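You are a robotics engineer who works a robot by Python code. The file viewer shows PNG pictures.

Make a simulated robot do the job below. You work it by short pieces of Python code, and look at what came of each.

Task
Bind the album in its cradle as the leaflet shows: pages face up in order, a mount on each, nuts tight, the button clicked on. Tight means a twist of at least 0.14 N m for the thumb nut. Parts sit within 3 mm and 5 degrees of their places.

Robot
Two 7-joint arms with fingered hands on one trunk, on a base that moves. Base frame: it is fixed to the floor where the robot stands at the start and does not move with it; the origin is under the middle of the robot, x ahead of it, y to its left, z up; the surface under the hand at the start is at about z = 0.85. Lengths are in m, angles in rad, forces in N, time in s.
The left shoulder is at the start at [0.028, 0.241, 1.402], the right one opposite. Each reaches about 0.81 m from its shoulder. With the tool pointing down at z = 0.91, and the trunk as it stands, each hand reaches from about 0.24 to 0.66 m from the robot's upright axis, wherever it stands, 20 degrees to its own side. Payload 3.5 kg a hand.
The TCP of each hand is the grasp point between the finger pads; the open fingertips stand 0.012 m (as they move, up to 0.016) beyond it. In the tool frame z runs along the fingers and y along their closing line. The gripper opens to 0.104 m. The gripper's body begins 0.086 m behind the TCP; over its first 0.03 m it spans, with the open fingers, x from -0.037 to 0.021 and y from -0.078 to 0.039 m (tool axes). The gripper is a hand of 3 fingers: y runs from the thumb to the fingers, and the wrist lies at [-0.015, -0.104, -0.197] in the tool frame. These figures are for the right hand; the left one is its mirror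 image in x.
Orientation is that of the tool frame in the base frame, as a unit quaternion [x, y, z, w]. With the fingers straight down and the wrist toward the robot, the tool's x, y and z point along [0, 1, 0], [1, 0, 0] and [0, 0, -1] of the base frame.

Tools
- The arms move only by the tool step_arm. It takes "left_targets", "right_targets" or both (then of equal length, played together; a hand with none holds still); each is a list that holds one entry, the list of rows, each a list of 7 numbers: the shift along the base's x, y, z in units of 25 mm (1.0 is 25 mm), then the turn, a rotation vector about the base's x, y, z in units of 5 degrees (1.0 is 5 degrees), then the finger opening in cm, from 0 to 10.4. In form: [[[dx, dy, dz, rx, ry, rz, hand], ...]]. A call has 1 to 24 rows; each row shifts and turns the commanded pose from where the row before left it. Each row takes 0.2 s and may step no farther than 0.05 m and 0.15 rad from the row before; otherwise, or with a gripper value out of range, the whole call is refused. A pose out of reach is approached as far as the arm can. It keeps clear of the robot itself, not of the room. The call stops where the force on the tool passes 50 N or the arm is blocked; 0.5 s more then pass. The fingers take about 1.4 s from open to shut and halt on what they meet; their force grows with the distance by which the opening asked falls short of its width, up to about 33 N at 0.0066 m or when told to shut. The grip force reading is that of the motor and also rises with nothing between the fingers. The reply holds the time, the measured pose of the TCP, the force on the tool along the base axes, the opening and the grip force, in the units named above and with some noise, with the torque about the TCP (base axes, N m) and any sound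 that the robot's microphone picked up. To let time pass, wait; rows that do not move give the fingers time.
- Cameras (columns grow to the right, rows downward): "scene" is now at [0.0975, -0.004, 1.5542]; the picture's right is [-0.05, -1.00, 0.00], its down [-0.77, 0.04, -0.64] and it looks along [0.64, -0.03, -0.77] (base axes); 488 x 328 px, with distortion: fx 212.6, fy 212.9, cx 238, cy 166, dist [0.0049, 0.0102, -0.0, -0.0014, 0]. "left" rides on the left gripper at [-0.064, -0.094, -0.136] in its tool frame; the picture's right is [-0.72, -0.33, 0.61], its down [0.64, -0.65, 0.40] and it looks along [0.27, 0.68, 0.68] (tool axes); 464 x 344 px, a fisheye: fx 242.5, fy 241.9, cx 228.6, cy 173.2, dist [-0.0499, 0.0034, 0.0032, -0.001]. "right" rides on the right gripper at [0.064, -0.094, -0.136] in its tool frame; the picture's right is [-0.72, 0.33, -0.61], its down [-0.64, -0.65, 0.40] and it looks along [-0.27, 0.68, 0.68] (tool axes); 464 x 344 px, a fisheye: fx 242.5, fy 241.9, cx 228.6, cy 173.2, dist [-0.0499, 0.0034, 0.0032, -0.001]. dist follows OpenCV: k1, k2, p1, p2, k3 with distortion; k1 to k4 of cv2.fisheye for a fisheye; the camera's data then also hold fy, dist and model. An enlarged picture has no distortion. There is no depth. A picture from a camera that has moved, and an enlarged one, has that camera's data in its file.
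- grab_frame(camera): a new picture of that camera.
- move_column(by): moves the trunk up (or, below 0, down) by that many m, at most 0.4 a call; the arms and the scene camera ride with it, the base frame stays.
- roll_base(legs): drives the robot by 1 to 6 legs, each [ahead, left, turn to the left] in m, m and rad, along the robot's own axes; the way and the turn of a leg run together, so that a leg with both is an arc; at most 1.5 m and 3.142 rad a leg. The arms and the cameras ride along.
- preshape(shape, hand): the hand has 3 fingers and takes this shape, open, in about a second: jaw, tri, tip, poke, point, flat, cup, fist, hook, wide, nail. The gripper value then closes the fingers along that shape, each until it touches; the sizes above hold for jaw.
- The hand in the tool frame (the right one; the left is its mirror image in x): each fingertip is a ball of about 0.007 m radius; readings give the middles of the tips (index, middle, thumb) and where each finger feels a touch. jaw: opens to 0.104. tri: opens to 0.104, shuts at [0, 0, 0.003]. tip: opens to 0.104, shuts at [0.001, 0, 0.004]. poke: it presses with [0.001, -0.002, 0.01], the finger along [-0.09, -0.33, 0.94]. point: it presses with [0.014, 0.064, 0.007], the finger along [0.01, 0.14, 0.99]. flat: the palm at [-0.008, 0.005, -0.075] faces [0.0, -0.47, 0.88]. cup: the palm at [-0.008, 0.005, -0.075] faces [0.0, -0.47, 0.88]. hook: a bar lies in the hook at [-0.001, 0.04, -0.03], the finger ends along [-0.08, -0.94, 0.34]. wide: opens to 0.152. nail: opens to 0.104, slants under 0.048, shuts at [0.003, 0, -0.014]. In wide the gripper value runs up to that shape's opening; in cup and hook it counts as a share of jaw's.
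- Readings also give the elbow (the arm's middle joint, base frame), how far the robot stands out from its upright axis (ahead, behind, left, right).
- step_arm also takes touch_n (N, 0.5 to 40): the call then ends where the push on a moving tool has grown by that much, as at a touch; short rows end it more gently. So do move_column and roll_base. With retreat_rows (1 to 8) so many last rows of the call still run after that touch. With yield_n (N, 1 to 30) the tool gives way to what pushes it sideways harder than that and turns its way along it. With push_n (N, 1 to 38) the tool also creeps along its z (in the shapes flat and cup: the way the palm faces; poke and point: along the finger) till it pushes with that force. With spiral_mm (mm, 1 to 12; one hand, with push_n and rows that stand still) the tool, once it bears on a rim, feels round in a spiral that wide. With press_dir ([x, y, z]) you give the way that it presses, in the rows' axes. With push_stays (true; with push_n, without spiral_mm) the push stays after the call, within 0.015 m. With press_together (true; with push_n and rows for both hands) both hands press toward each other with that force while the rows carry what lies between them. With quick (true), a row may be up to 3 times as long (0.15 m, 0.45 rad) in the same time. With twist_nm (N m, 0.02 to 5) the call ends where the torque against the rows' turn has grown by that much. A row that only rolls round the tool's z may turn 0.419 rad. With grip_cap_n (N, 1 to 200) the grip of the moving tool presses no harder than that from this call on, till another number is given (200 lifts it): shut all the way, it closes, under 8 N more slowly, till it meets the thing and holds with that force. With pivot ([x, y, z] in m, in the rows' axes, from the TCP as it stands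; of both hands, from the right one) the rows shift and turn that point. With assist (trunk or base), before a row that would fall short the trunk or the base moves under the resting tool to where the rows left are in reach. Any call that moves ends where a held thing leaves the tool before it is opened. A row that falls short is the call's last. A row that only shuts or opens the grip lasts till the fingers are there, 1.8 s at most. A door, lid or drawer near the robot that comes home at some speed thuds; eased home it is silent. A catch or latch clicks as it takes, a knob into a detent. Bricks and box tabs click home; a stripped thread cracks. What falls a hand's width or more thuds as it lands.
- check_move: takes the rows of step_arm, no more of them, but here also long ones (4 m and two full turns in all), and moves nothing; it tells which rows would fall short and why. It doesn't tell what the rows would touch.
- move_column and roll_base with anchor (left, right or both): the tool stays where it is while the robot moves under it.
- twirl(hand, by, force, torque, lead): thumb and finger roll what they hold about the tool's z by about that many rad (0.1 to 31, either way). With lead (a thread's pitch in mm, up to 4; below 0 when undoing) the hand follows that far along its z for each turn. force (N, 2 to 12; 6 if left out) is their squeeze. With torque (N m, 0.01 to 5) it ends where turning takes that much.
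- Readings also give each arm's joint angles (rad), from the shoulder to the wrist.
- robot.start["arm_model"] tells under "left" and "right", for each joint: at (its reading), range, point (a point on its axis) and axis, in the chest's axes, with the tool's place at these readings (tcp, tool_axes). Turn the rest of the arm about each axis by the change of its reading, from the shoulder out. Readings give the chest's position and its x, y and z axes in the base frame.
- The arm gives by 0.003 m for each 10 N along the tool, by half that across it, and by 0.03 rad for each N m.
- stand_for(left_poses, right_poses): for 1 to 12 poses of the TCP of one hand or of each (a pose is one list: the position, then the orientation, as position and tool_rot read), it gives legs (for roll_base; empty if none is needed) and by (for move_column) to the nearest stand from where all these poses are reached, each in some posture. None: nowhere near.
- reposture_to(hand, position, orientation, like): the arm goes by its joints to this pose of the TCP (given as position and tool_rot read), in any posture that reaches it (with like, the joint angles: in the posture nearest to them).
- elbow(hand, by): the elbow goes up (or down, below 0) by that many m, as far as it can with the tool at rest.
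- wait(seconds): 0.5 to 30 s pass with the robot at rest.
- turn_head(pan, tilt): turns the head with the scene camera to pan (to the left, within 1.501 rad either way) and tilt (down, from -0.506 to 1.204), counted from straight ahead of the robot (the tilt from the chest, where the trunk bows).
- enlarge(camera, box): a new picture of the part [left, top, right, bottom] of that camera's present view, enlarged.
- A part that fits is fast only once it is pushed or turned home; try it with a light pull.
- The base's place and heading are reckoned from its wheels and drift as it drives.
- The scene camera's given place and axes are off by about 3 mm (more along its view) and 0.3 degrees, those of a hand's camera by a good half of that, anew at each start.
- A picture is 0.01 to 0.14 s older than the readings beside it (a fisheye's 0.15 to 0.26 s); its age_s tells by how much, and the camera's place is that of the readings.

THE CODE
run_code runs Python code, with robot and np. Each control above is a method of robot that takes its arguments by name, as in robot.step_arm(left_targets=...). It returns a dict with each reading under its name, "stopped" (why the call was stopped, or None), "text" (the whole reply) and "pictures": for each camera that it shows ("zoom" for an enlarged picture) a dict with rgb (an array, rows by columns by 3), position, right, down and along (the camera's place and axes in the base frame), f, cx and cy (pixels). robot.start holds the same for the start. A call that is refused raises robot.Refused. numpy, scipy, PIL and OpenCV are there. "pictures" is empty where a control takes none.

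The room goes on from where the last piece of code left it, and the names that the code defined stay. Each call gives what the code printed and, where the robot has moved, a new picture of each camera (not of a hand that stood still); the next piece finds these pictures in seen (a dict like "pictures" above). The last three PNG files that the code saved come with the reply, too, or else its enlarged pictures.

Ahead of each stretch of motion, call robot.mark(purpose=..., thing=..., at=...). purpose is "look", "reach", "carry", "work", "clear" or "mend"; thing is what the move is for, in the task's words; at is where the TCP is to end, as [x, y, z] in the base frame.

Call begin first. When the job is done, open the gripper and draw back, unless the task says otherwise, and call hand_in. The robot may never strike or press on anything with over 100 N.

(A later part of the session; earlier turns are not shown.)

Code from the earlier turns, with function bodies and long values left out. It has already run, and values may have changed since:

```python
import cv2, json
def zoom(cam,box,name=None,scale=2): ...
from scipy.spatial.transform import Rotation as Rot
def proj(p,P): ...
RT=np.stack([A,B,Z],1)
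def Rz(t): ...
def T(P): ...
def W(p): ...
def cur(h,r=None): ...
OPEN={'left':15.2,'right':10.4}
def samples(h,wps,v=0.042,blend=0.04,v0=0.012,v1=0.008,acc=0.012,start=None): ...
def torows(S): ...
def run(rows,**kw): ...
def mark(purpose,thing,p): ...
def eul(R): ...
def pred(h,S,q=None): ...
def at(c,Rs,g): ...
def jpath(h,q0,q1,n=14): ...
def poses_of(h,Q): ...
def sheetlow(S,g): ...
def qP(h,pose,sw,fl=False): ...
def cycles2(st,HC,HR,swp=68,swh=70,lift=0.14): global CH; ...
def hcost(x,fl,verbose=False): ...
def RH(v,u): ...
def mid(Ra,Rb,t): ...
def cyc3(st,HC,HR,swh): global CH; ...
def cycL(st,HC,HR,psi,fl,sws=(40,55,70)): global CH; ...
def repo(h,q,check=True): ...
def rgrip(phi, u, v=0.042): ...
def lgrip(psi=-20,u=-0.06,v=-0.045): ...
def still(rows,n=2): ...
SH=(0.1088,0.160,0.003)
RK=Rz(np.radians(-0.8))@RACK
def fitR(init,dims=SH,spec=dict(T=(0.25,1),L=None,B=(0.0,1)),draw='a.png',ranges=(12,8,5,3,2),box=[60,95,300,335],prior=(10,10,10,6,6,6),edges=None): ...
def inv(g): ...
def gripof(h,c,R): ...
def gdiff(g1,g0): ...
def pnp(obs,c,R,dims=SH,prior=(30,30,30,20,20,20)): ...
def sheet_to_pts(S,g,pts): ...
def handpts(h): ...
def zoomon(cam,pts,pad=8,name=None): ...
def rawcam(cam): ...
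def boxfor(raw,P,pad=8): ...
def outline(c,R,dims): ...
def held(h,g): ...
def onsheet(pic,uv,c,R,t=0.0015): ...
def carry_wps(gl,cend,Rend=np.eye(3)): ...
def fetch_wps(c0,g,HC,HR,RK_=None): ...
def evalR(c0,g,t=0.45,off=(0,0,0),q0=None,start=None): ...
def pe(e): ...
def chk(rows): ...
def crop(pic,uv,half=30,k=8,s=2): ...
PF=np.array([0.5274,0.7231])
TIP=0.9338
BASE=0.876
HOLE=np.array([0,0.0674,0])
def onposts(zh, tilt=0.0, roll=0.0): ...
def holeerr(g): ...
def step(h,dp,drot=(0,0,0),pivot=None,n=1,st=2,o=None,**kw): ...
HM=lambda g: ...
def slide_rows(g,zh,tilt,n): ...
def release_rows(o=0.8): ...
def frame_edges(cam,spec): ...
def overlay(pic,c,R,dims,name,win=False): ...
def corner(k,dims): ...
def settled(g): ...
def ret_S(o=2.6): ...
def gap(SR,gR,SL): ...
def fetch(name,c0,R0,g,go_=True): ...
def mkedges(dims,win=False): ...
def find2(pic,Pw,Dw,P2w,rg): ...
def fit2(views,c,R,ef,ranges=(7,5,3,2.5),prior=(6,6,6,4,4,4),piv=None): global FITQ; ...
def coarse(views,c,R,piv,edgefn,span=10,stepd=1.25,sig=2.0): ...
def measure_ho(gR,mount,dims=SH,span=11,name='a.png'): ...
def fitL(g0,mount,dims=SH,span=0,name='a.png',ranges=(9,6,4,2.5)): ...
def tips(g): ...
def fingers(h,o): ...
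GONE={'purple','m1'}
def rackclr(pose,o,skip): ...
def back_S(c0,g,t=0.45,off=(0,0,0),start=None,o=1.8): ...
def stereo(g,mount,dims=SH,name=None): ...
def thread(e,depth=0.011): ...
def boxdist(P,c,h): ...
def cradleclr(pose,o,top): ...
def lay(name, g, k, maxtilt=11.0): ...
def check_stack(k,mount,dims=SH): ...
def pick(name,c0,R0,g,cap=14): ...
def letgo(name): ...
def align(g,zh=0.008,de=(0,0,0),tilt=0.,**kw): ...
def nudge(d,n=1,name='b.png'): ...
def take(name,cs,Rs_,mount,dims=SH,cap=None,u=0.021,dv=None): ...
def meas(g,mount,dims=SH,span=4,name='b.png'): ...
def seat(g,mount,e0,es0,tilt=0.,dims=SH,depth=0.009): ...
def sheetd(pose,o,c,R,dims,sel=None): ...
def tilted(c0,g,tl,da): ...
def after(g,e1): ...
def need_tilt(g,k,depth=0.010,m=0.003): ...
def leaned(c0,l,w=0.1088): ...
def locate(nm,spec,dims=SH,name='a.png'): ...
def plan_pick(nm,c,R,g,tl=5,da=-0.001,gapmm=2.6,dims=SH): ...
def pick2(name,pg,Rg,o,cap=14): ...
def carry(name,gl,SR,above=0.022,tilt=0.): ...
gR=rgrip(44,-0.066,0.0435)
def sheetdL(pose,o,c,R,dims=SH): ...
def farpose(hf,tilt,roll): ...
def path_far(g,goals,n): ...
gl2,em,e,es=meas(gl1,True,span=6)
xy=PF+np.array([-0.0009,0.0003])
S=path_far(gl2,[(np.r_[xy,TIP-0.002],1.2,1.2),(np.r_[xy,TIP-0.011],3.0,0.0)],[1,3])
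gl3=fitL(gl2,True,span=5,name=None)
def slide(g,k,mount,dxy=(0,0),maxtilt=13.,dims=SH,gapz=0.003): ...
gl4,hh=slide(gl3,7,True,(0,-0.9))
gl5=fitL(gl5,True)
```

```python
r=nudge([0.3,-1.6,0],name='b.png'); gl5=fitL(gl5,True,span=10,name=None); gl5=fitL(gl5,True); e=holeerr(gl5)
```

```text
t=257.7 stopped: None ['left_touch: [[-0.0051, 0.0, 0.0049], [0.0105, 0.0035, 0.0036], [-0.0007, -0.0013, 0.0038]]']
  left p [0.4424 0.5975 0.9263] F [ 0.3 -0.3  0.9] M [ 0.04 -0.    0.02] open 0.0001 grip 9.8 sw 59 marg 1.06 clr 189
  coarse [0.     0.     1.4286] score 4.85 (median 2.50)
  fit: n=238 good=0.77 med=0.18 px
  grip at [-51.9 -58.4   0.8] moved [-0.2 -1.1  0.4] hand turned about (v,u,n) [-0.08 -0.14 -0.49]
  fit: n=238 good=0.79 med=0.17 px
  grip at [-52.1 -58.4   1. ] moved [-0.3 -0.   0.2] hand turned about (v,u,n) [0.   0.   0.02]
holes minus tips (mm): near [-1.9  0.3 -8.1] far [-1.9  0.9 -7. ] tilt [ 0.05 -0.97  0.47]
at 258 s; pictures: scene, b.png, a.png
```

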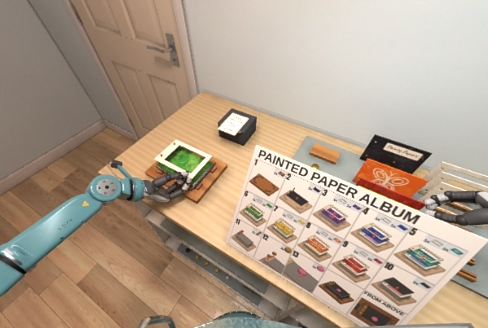

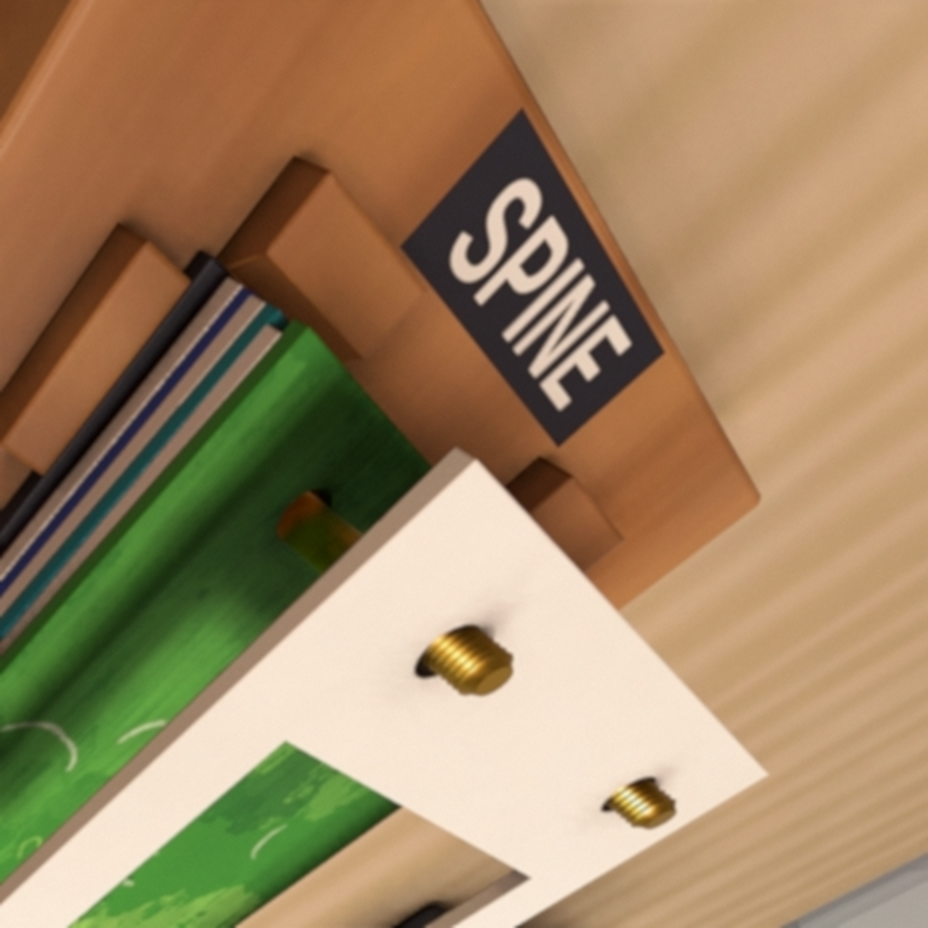

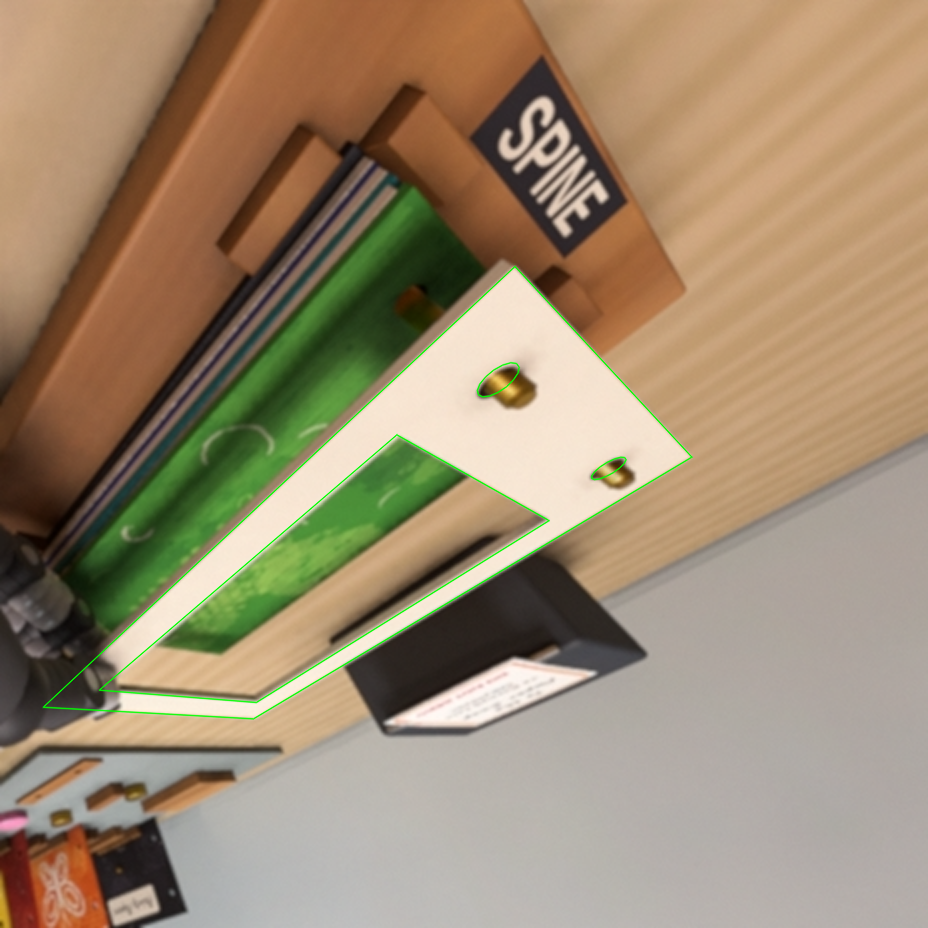

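```python
r=nudge([1.6,0,0],name='b.png'); gl5=fitL(gl5,True,span=10,name=None); gl5=fitL(gl5,True); e=holeerr(gl5)
```

```text
t=258.5 stopped: None ['left_touch: [[-0.0053, 0.0005, 0.0044], [0.0106, 0.0025, 0.004], [-0.0004, -0.0025, 0.0035]]']
  left p [0.4435 0.5975 0.9257] F [-0.8  0.4  0.3] M [ 0.05 -0.02  0.04] open 0.0001 grip 10.3 sw 59 marg 1.06 clr 188
  coarse [0. 0. 0.] score 4.86 (median 2.44)
  fit: n=236 good=0.77 med=0.17 px
  grip at [-52.5 -57.3   0.1] moved [-0.4  1.  -0.9] hand turned about (v,u,n) [-0.26 -0.63 -0.73]
  fit: n=236 good=0.78 med=0.18 px
  grip at [-52.5 -57.3  -0. ] moved [ 0.1  0.  -0.1] hand turned about (v,u,n) [-0.01 -0.09 -0.02]
holes minus tips (mm): near [-1.9 -0.6 -7.6] far [-1.9  0.8 -7.3] tilt [ 0.2  -0.26  1.13]
at 259 s; pictures: scene, b.png, a.png
```

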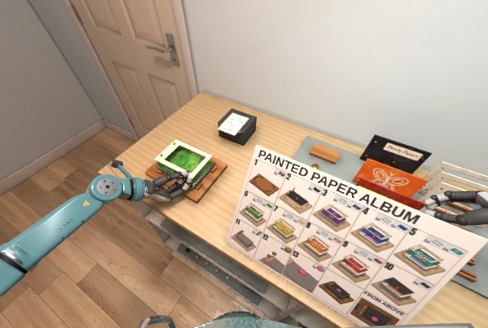

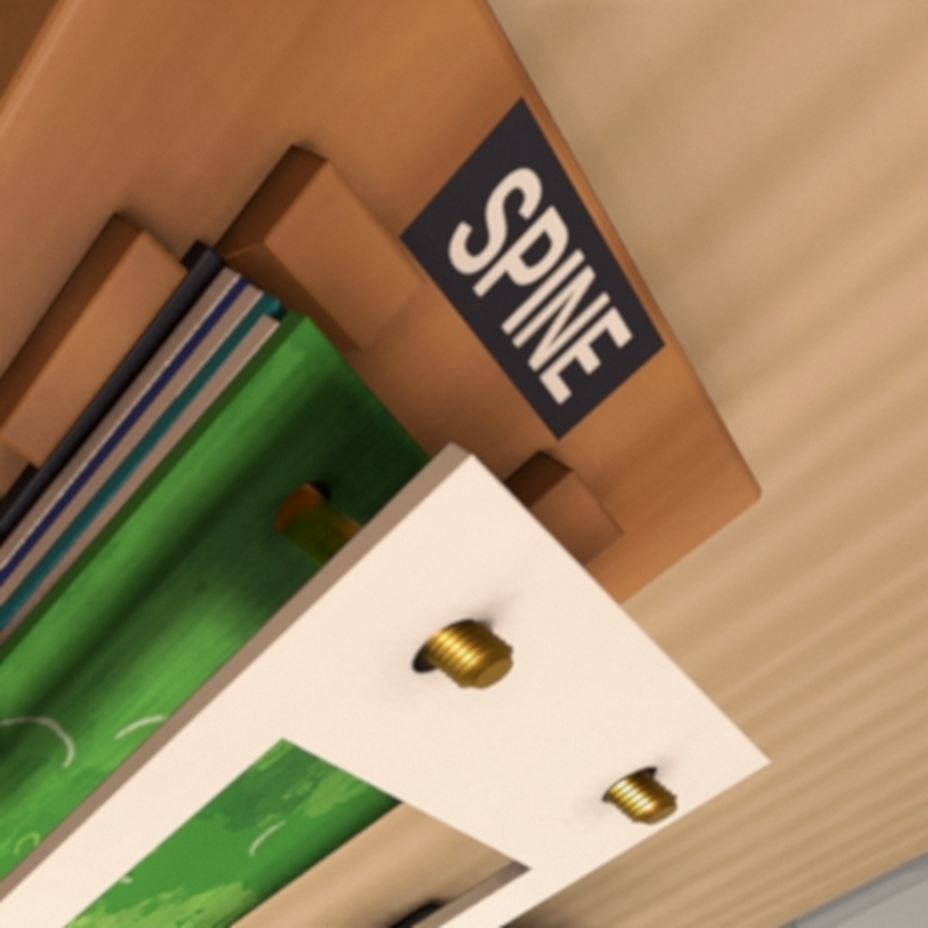

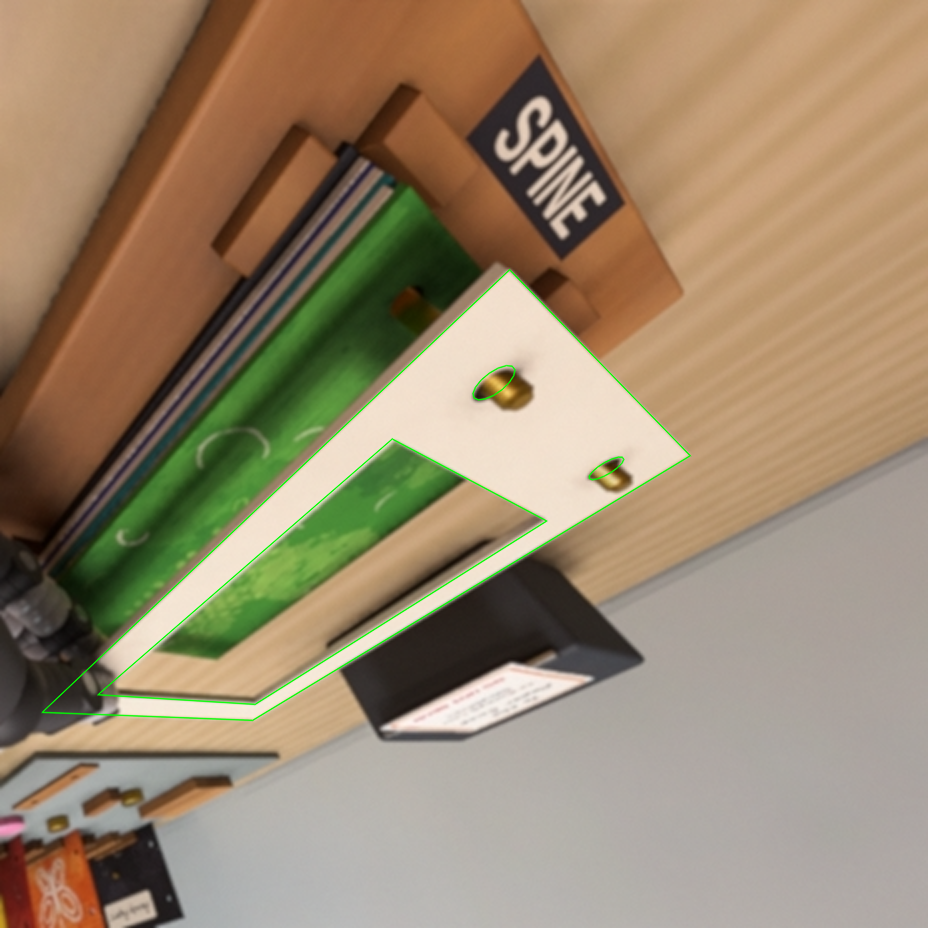

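```python
from PIL import Image
def holezoom(g,name='a.png',cams=('scene','left'),half=0.008):
    c,R=held('left',g); tiles=[]
    for cam in cams:
        hs=[W(c+R@(HOLE+[s*0.032,0,0.0015])) for s in (-1,1)]
        z=zoom(cam,boxfor(rawcam(cam),np.array([T(h) for h in hs]),14 if cam=='scene' else 20)); row=[]
        for h in hs:
            uv=proj(z,h); s_=half*z['f']/np.dot(h-z['position'],z['along'])
            im=Image.fromarray(z['rgb']).transform((420,420),Image.EXTENT,(uv[0]-s_+.5,uv[1]-s_+.5,uv[0]+s_+.5,uv[1]+s_+.5),Image.BICUBIC); a=np.array(im)
            for d,col in (([1,0,0],(255,0,0)),([0,1,0],(0,160,0))):
                v=proj(z,h+RT@np.array(d)*0.002)-uv; v=v*210/s_; cv2.arrowedLine(a,(60,360),(int(60+v[0]),int(360+v[1])),col,2)
            row.append(a)
        tiles.append(np.hstack(row))
    Image.fromarray(np.vstack(tiles)).save(name)
import cv2
holezoom(gl5)
```

```text
at 259 s; pictures: a.png
```

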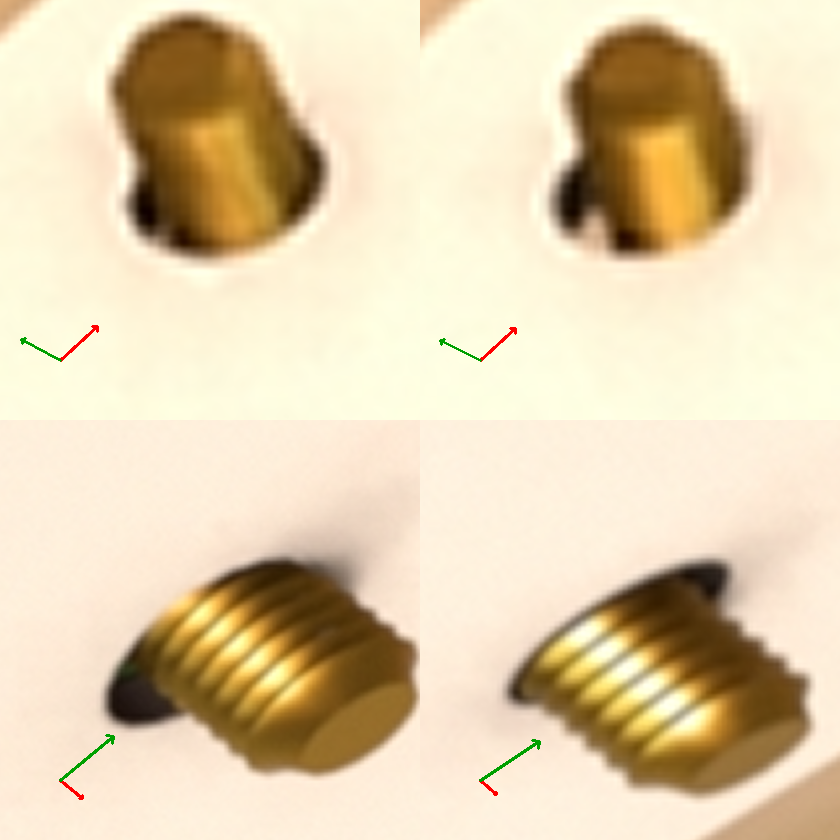

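```python
p,R=cur('left'); S=[(p,Rot.from_matrix(R),0.)]+[(p+np.array([-0.0012,0.0003,0.010])*t,Rot.from_matrix(Rz(np.radians(-2.0*t))@R),0.) for t in (0.33,0.66,1)]
r=run({'left':still(torows(S),2)},touch_n=4); gl6=fitL(gl5,True,span=10,name=None); gl6=fitL(gl6,True,name='b.png'); e=holeerr(gl6); holezoom(gl6); tips(gl6)
```

```text
t=259.8 stopped: None ['left_touch: [[-0.0061, 0.0012, 0.0057], [0.0112, 0.0012, 0.0026], [-0.001, -0.0023, 0.0049]]']
  left p [0.4431 0.598  0.9351] F [0.9 1.5 0.3] M [-0.01 -0.01  0.01] open 0.0001 grip 9.9 sw 60 marg 1.07 clr 192
  coarse [-7.1429  2.8571  1.4286] score 4.95 (median 2.25)
  fit: n=238 good=0.74 med=0.22 px
  grip at [-51.  -57.3   0.9] moved [1.5 0.1 0.9] hand turned about (v,u,n) [ 6.6  -1.91 -0.98]
  fit: n=238 good=0.75 med=0.22 px
  grip at [-51.  -57.2   1. ] moved [-0.1  0.   0.1] hand turned about (v,u,n) [0.01 0.07 0.04]
holes minus tips (mm): near [ -1.6  -1.5 -14.4] far [ -1.7  -1.5 -16.6] tilt [-6.44  2.01  0.03]
  tips in sheet axes (mm) [[-43.2, -53.8, -4.5], [-52.7, -68.6, -5.9], [-46.6, -57.2, 8.0]]
at 260 s; pictures: scene, left, b.png, a.png
```

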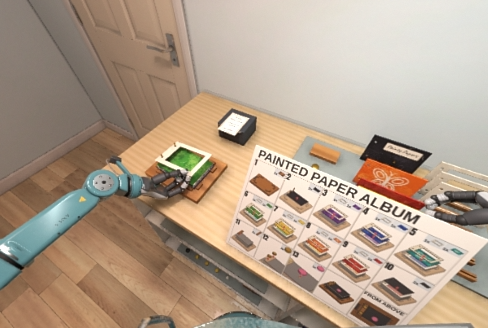

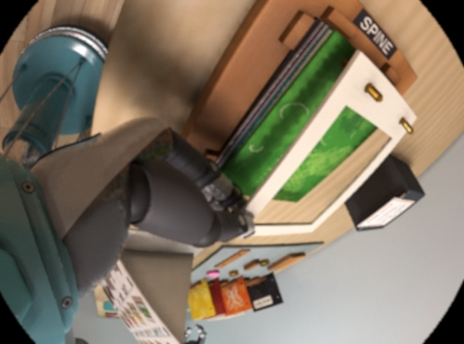

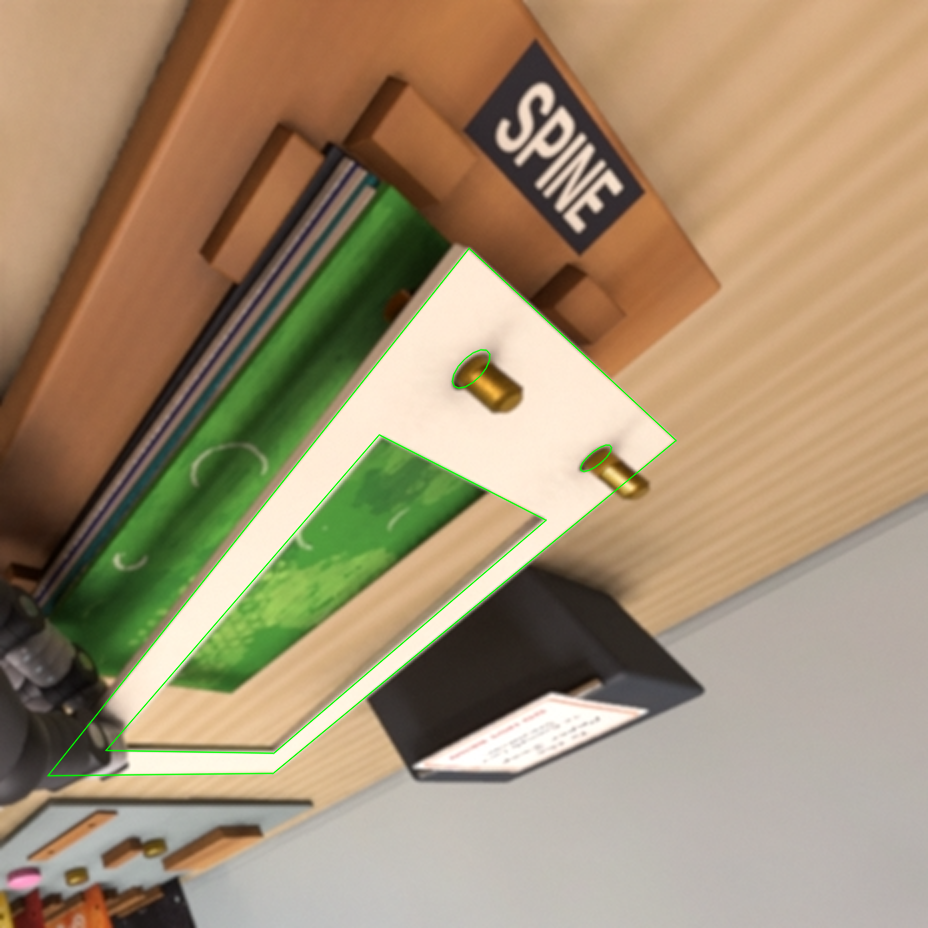

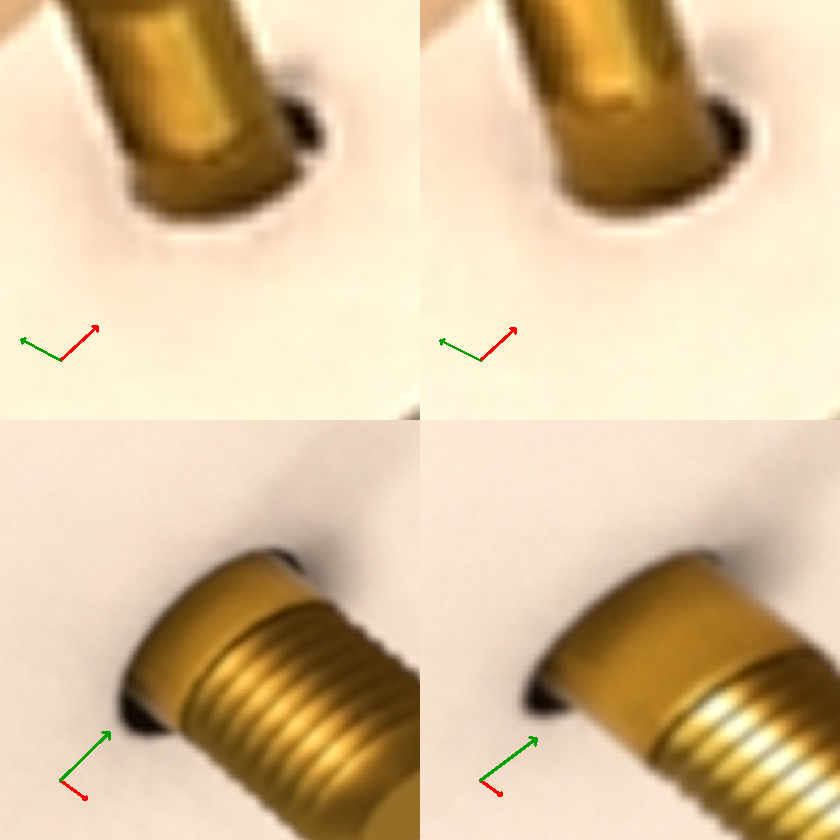

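```python
r=nudge([0.2,2.4,-8.5],n=2,name='b.png'); gl7=fitL(gl6,True,span=8,name=None); gl7=fitL(gl7,True); e=holeerr(gl7); print(np.round(e[:,2]+1000*(TIP-0.897-0.0015),1)); tips(gl7)
```

```text
t=260.7 stopped: None ['left_touch: [[-0.0064, 0.0008, 0.0049], [0.011, 0.0023, 0.0031], [-0.0006, -0.0016, 0.0039]]']
  left p [0.4425 0.5968 0.9277] F [-0.1 -0.7 -0.6] M [-0.01  0.01  0.01] open 0.0001 grip 9.5 sw 59 marg 1.05 clr 192
  coarse [ 2.2857 -0.      2.2857] score 3.84 (median 2.37)
  fit: n=238 good=0.75 med=0.21 px
  grip at [-51.9 -60.4   0.4] moved [-0.8 -3.1 -0.6] hand turned about (v,u,n) [ 0.12 -0.64 -0.1 ]
  fit: n=238 good=0.71 med=0.20 px
  grip at [-51.7 -60.4   0.3] moved [ 0.1 -0.  -0.1] hand turned about (v,u,n) [ 0.03 -0.    0.03]
holes minus tips (mm): near [ -1.9   0.5 -21.8] far [ -1.9   0.6 -24.7] tilt [-6.53  2.59  0.16]
[13.5 10.6]
  tips in sheet axes (mm) [[-43.9, -56.9, -5.1], [-53.7, -71.4, -5.7], [-47.4, -60.3, 7.3]]
at 261 s; pictures: scene, left, b.png, a.png
```

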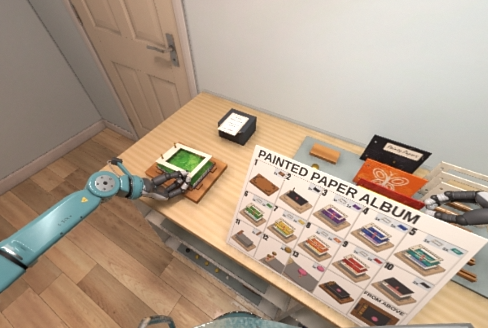

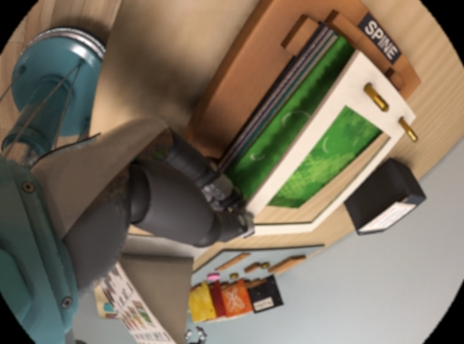

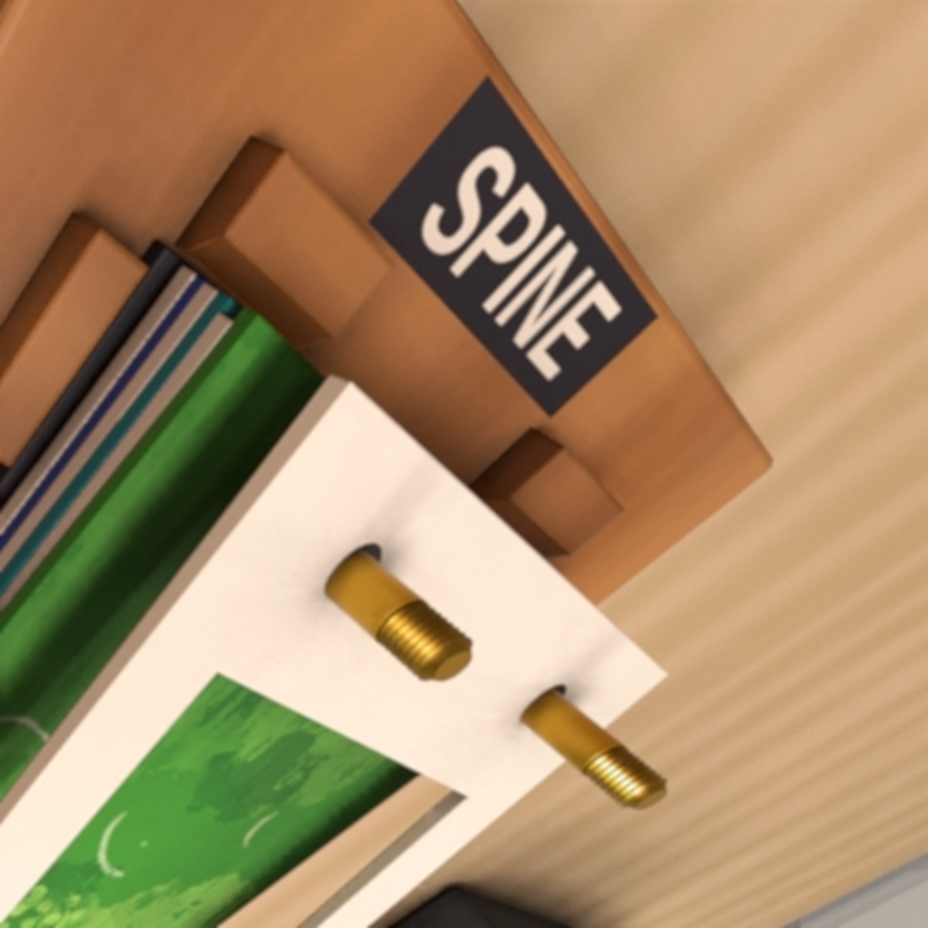

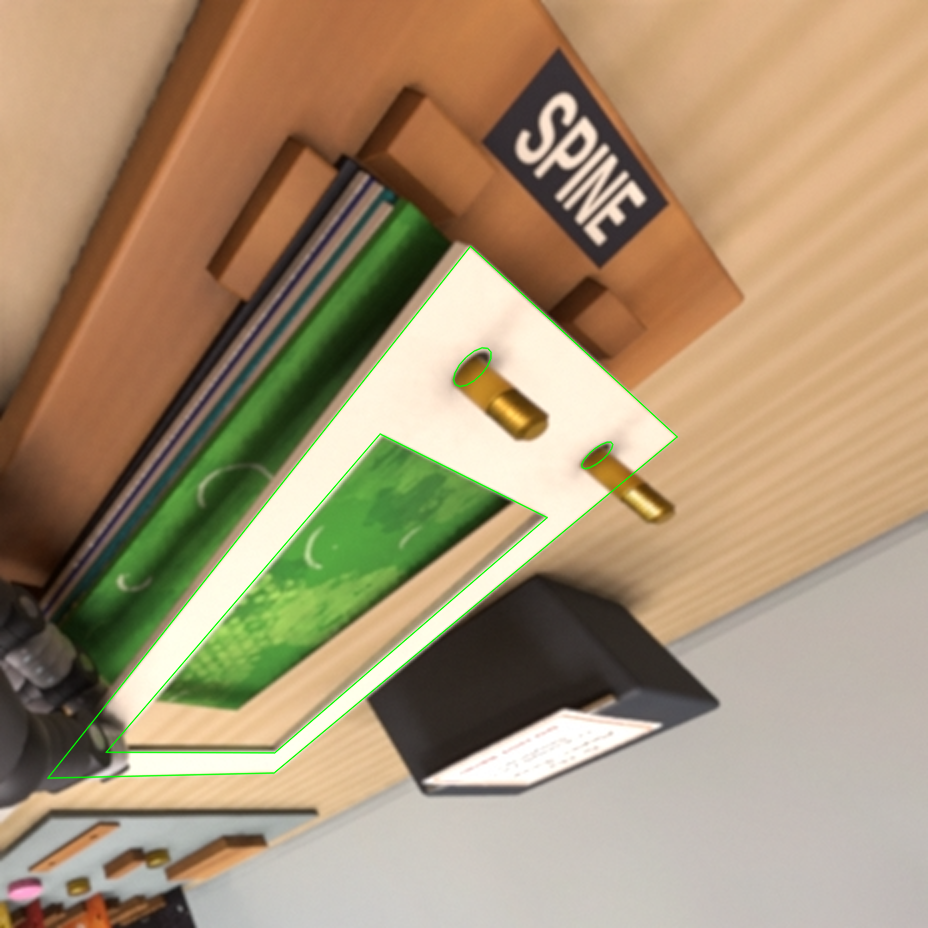

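```python
def release(name,o=0.8,look=True):
    pl,Rl=cur('left'); d=np.array([-0.62,-0.78,0]); mark('clear',name,pl+d*0.042)
    r=run({'left':[[0,0,0,0,0,0,o]]})
    if look: zoom('scene',[140,132,230,200],'a.png')
    dd=RT@d/0.025; return run({'left':still([[*map(float,dd*s),0,0,0,o] for s in (0.014,0.018,0.010)],2)})
release('mount'); check_stack(7,True)
```

```text
t=262.1 stopped: None []
  left p [0.4424 0.5973 0.9278] F [-0.1  0.7  0.5] M [0.02 0.03 0.  ] open 0.0045 grip 0.0 sw 59 marg 1.05 clr 193
t=263.3 stopped: None []
  left p [0.4162 0.5659 0.9272] F [0.2 0.1 0. ] M [ 0.03  0.02 -0.01] open 0.0088 grip 0.1 sw 63 marg 0.93 clr 158
  fit: n=211 good=0.74 med=0.19 px
  on the stack: off [-0.9 -0.9  1. ] [-0.57 -1.72  0.23]
at 263 s; pictures: scene, left, a.png, c.png
```

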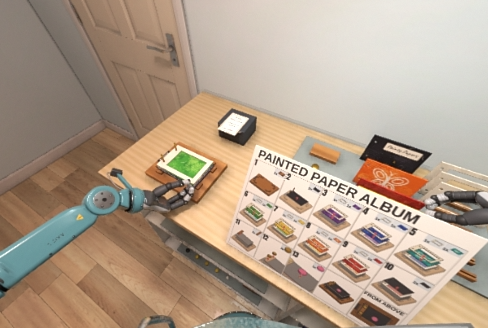

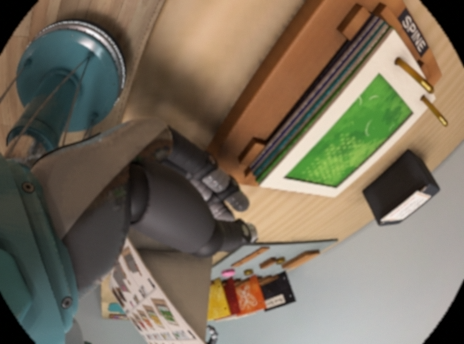

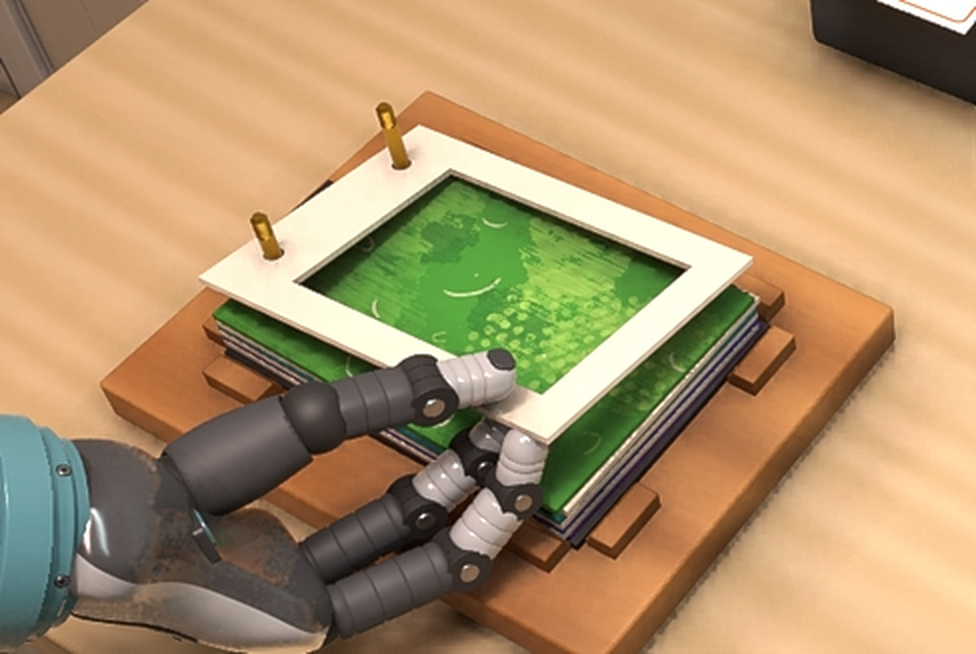

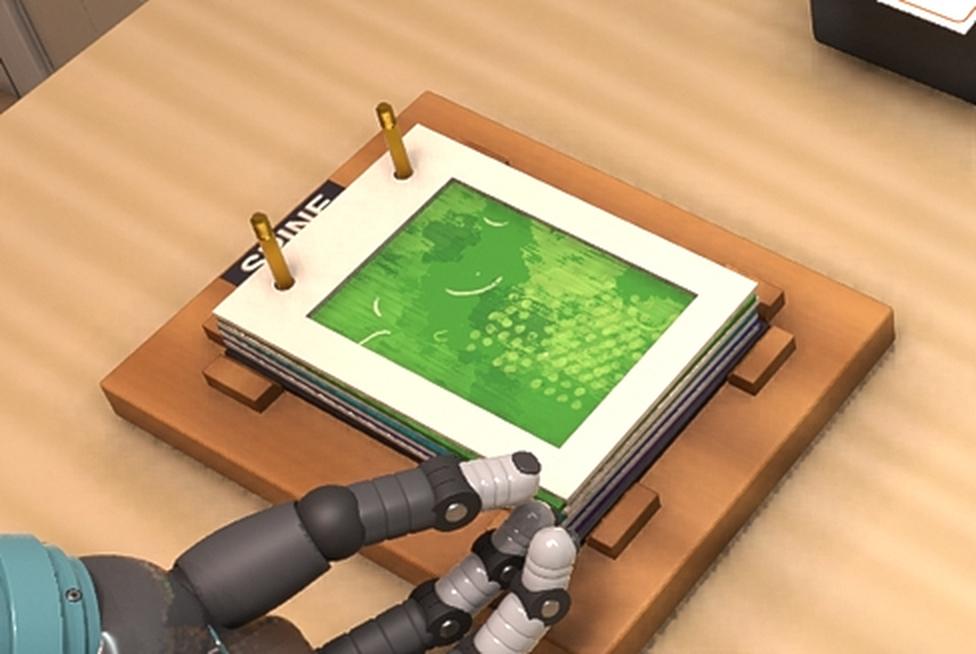

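```python
cY,RY=locate('yellow',dict(T=(-0.5,1),L=None,R=(-1,0.0),B=(0.72,1)),name='b.png')
cRd,RRd=locate('red',dict(T=(-0.2,1),L=(0.4,1)))
for tl in (0,2,4):
    c0,pg,Rg,o=plan_pick('yellow',cY,RY,gR,tl,0.0)
    S=samples('right',[(pg+[0,0,0.022],Rg,o),(pg,Rg,o)],v=0.018,v0=0.008,v1=0.005,acc=0.007,blend=0.01); Q=pred('right',S); print(tl,pg,sheetd((pg,Rg),o,cRd,RRd,SH).min())
```

```text
[np.float64(0.42), np.float64(0.42), np.float64(0.82), np.float64(0.36), np.float64(0.82)]
yellow [0.637  0.0558 0.9147] moved [ 5.8 -0.6 -0.8] [-0.27  4.43 -0.28]
[np.float64(1.0), np.float64(0.56), np.float64(1.0), np.float64(0.22), np.float64(0.15)]
red [0.6726 0.0542 0.9153] moved [ 1.2 -1.5 -0.2] [-0.01  0.13 -0.09]
  open 2.4 far/thumb [ 2.8 18.4] [('red', np.float64(0.1)), ('orange', np.float64(70.5))]
right rows 5 sw [48, 48, 48, 48, 48] 48 marg 0.54 clr 29 end [-0.49  0.49  0.74  1.88  1.31 -0.91  0.27] err 0.0000
0 [ 0.6322 -0.0132  0.9613] 0.0013612196590073265
  open 2.4 far/thumb [ 2.7 18.3] [('red', np.float64(1.3)), ('orange', np.float64(71.3))]
right rows 5 sw [48, 48, 48, 47, 47] 47 marg 0.54 clr 25 end [-0.49  0.47  0.74  1.89  1.32 -0.89  0.23] err 0.0000
2 [ 0.6322 -0.0132  0.9613] 0.0014678634667289869
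  open 2.5 far/thumb [ 3.1 18.6] [('red', np.float64(1.4)), ('orange', np.float64(71.7))]
right rows 5 sw [48, 47, 47, 47, 47] 47 marg 0.54 clr 22 end [-0.49  0.45  0.75  1.89  1.33 -0.86  0.18] err 0.0000
4 [ 0.6322 -0.0132  0.9613] 0.001313538731319716
at 263 s; pictures: b.png, a.png
```

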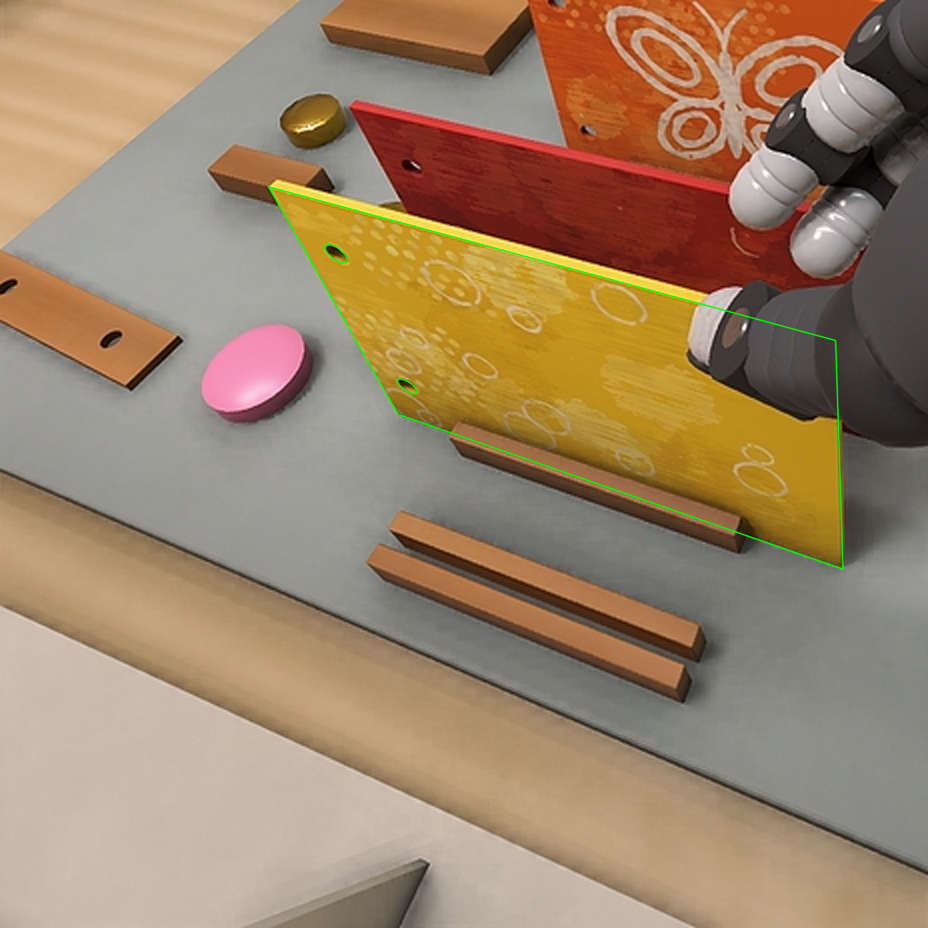

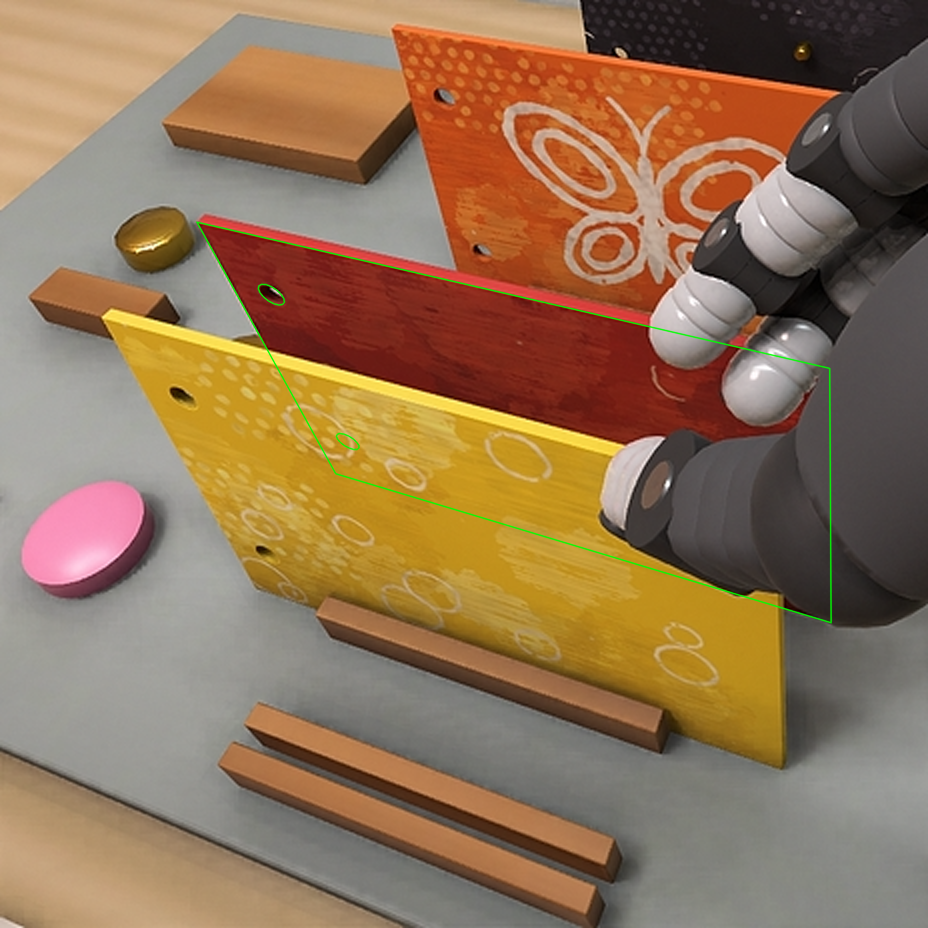

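```python
c0,pg,Rg,o=plan_pick('yellow',cY,RY,gR,2,-0.001,gapmm=2.3)
ok=pick2('yellow page',pg,Rg,o); print(ok)
if ok:
    GONE.add('yellow'); ok=fetch('yellow page',c0,RK,gR); print(ok)
    if ok: cs,Rs_=measure_ho(gR,False)
```

```text
open 2.6 far/thumb [ 2.7 20.3] [('red', np.float64(1.5)), ('orange', np.float64(71.7))]
right rows 5 sw [48, 48, 48, 47, 47] 47 marg 0.54 clr 25 end [-0.5   0.47  0.75  1.89  1.32 -0.89  0.23] err 0.0000
t=264.5 stopped: None []
  right p [ 0.6327 -0.0127  0.9619] F [-0.1 -0.3  0.1] M [-0.04 -0.02  0.02] open 0.0246 grip 0.0 sw 47 marg 0.62 clr 28
  off target mm [1.6 0.5 0.6]
t=266.1 stopped: None ['right_touch: [[0.0049, -0.0001, 0.0039], [-0.0106, 0.0001, 0.0027], [0.0003, -0.0025, 0.003]]']
  right p [ 0.6327 -0.0129  0.9614] F [ 0.3  0.1 -0.2] M [ 0.01 -0.01 -0.01] open 0.001 grip 13.7 sw 47 marg 0.62 clr 28
True
right rows 17 sw [47, 48, 47, 44, 42, 40, 39, 37, 36] 36 marg 0.21 clr 25 end [-0.32  0.54  0.79  2.3   1.68 -0.93  1.63] err 0.0000
left rows 18 sw [63, 65, 62, 59, 57, 55, 55, 56, 57] 58 marg 0.47 clr 54 end [ 1.1   0.17 -1.15  1.81 -2.28  0.75 -0.89] err 0.0000
  sheet-leaflet 0.082 sheet-left 0.043
['every row is in reach']
t=270.4 stopped: None ['right_touch: [[0.0057, 0.0004, 0.0041], [-0.0108, 0.0009, 0.0028], [0.0003, -0.0016, 0.0028]]']
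  left p [0.5402 0.2514 1.218 ] F [-0.1 -0.5 -0.9] M [-0.03 -0.01  0.02] open 0.0253 grip 0.0 sw 57 marg 0.57 clr 59
  right p [0.5959 0.1178 1.234 ] F [-0.8 -1.2 -0.4] M [-0.04  0.04 -0.01] open 0.0 grip 14.0 sw 36 marg 0.22 clr 61
True
  coarse [-2.25 -2.25 -1.  ] score 3.91 (median 1.69)
  fit: n=159 good=0.94 med=0.05 px
  at hand-over [-3.8  0.2 -1.7] [-1.1  -1.65  1.73]
  grip at [ 47.3 -72.9  -0.6] moved [ 0.9 -4.1 -0.6] hand turned about (v,u,n) [-2.8  -0.19 -2.66]
at 270 s; pictures: scene, right, left, a.png
```

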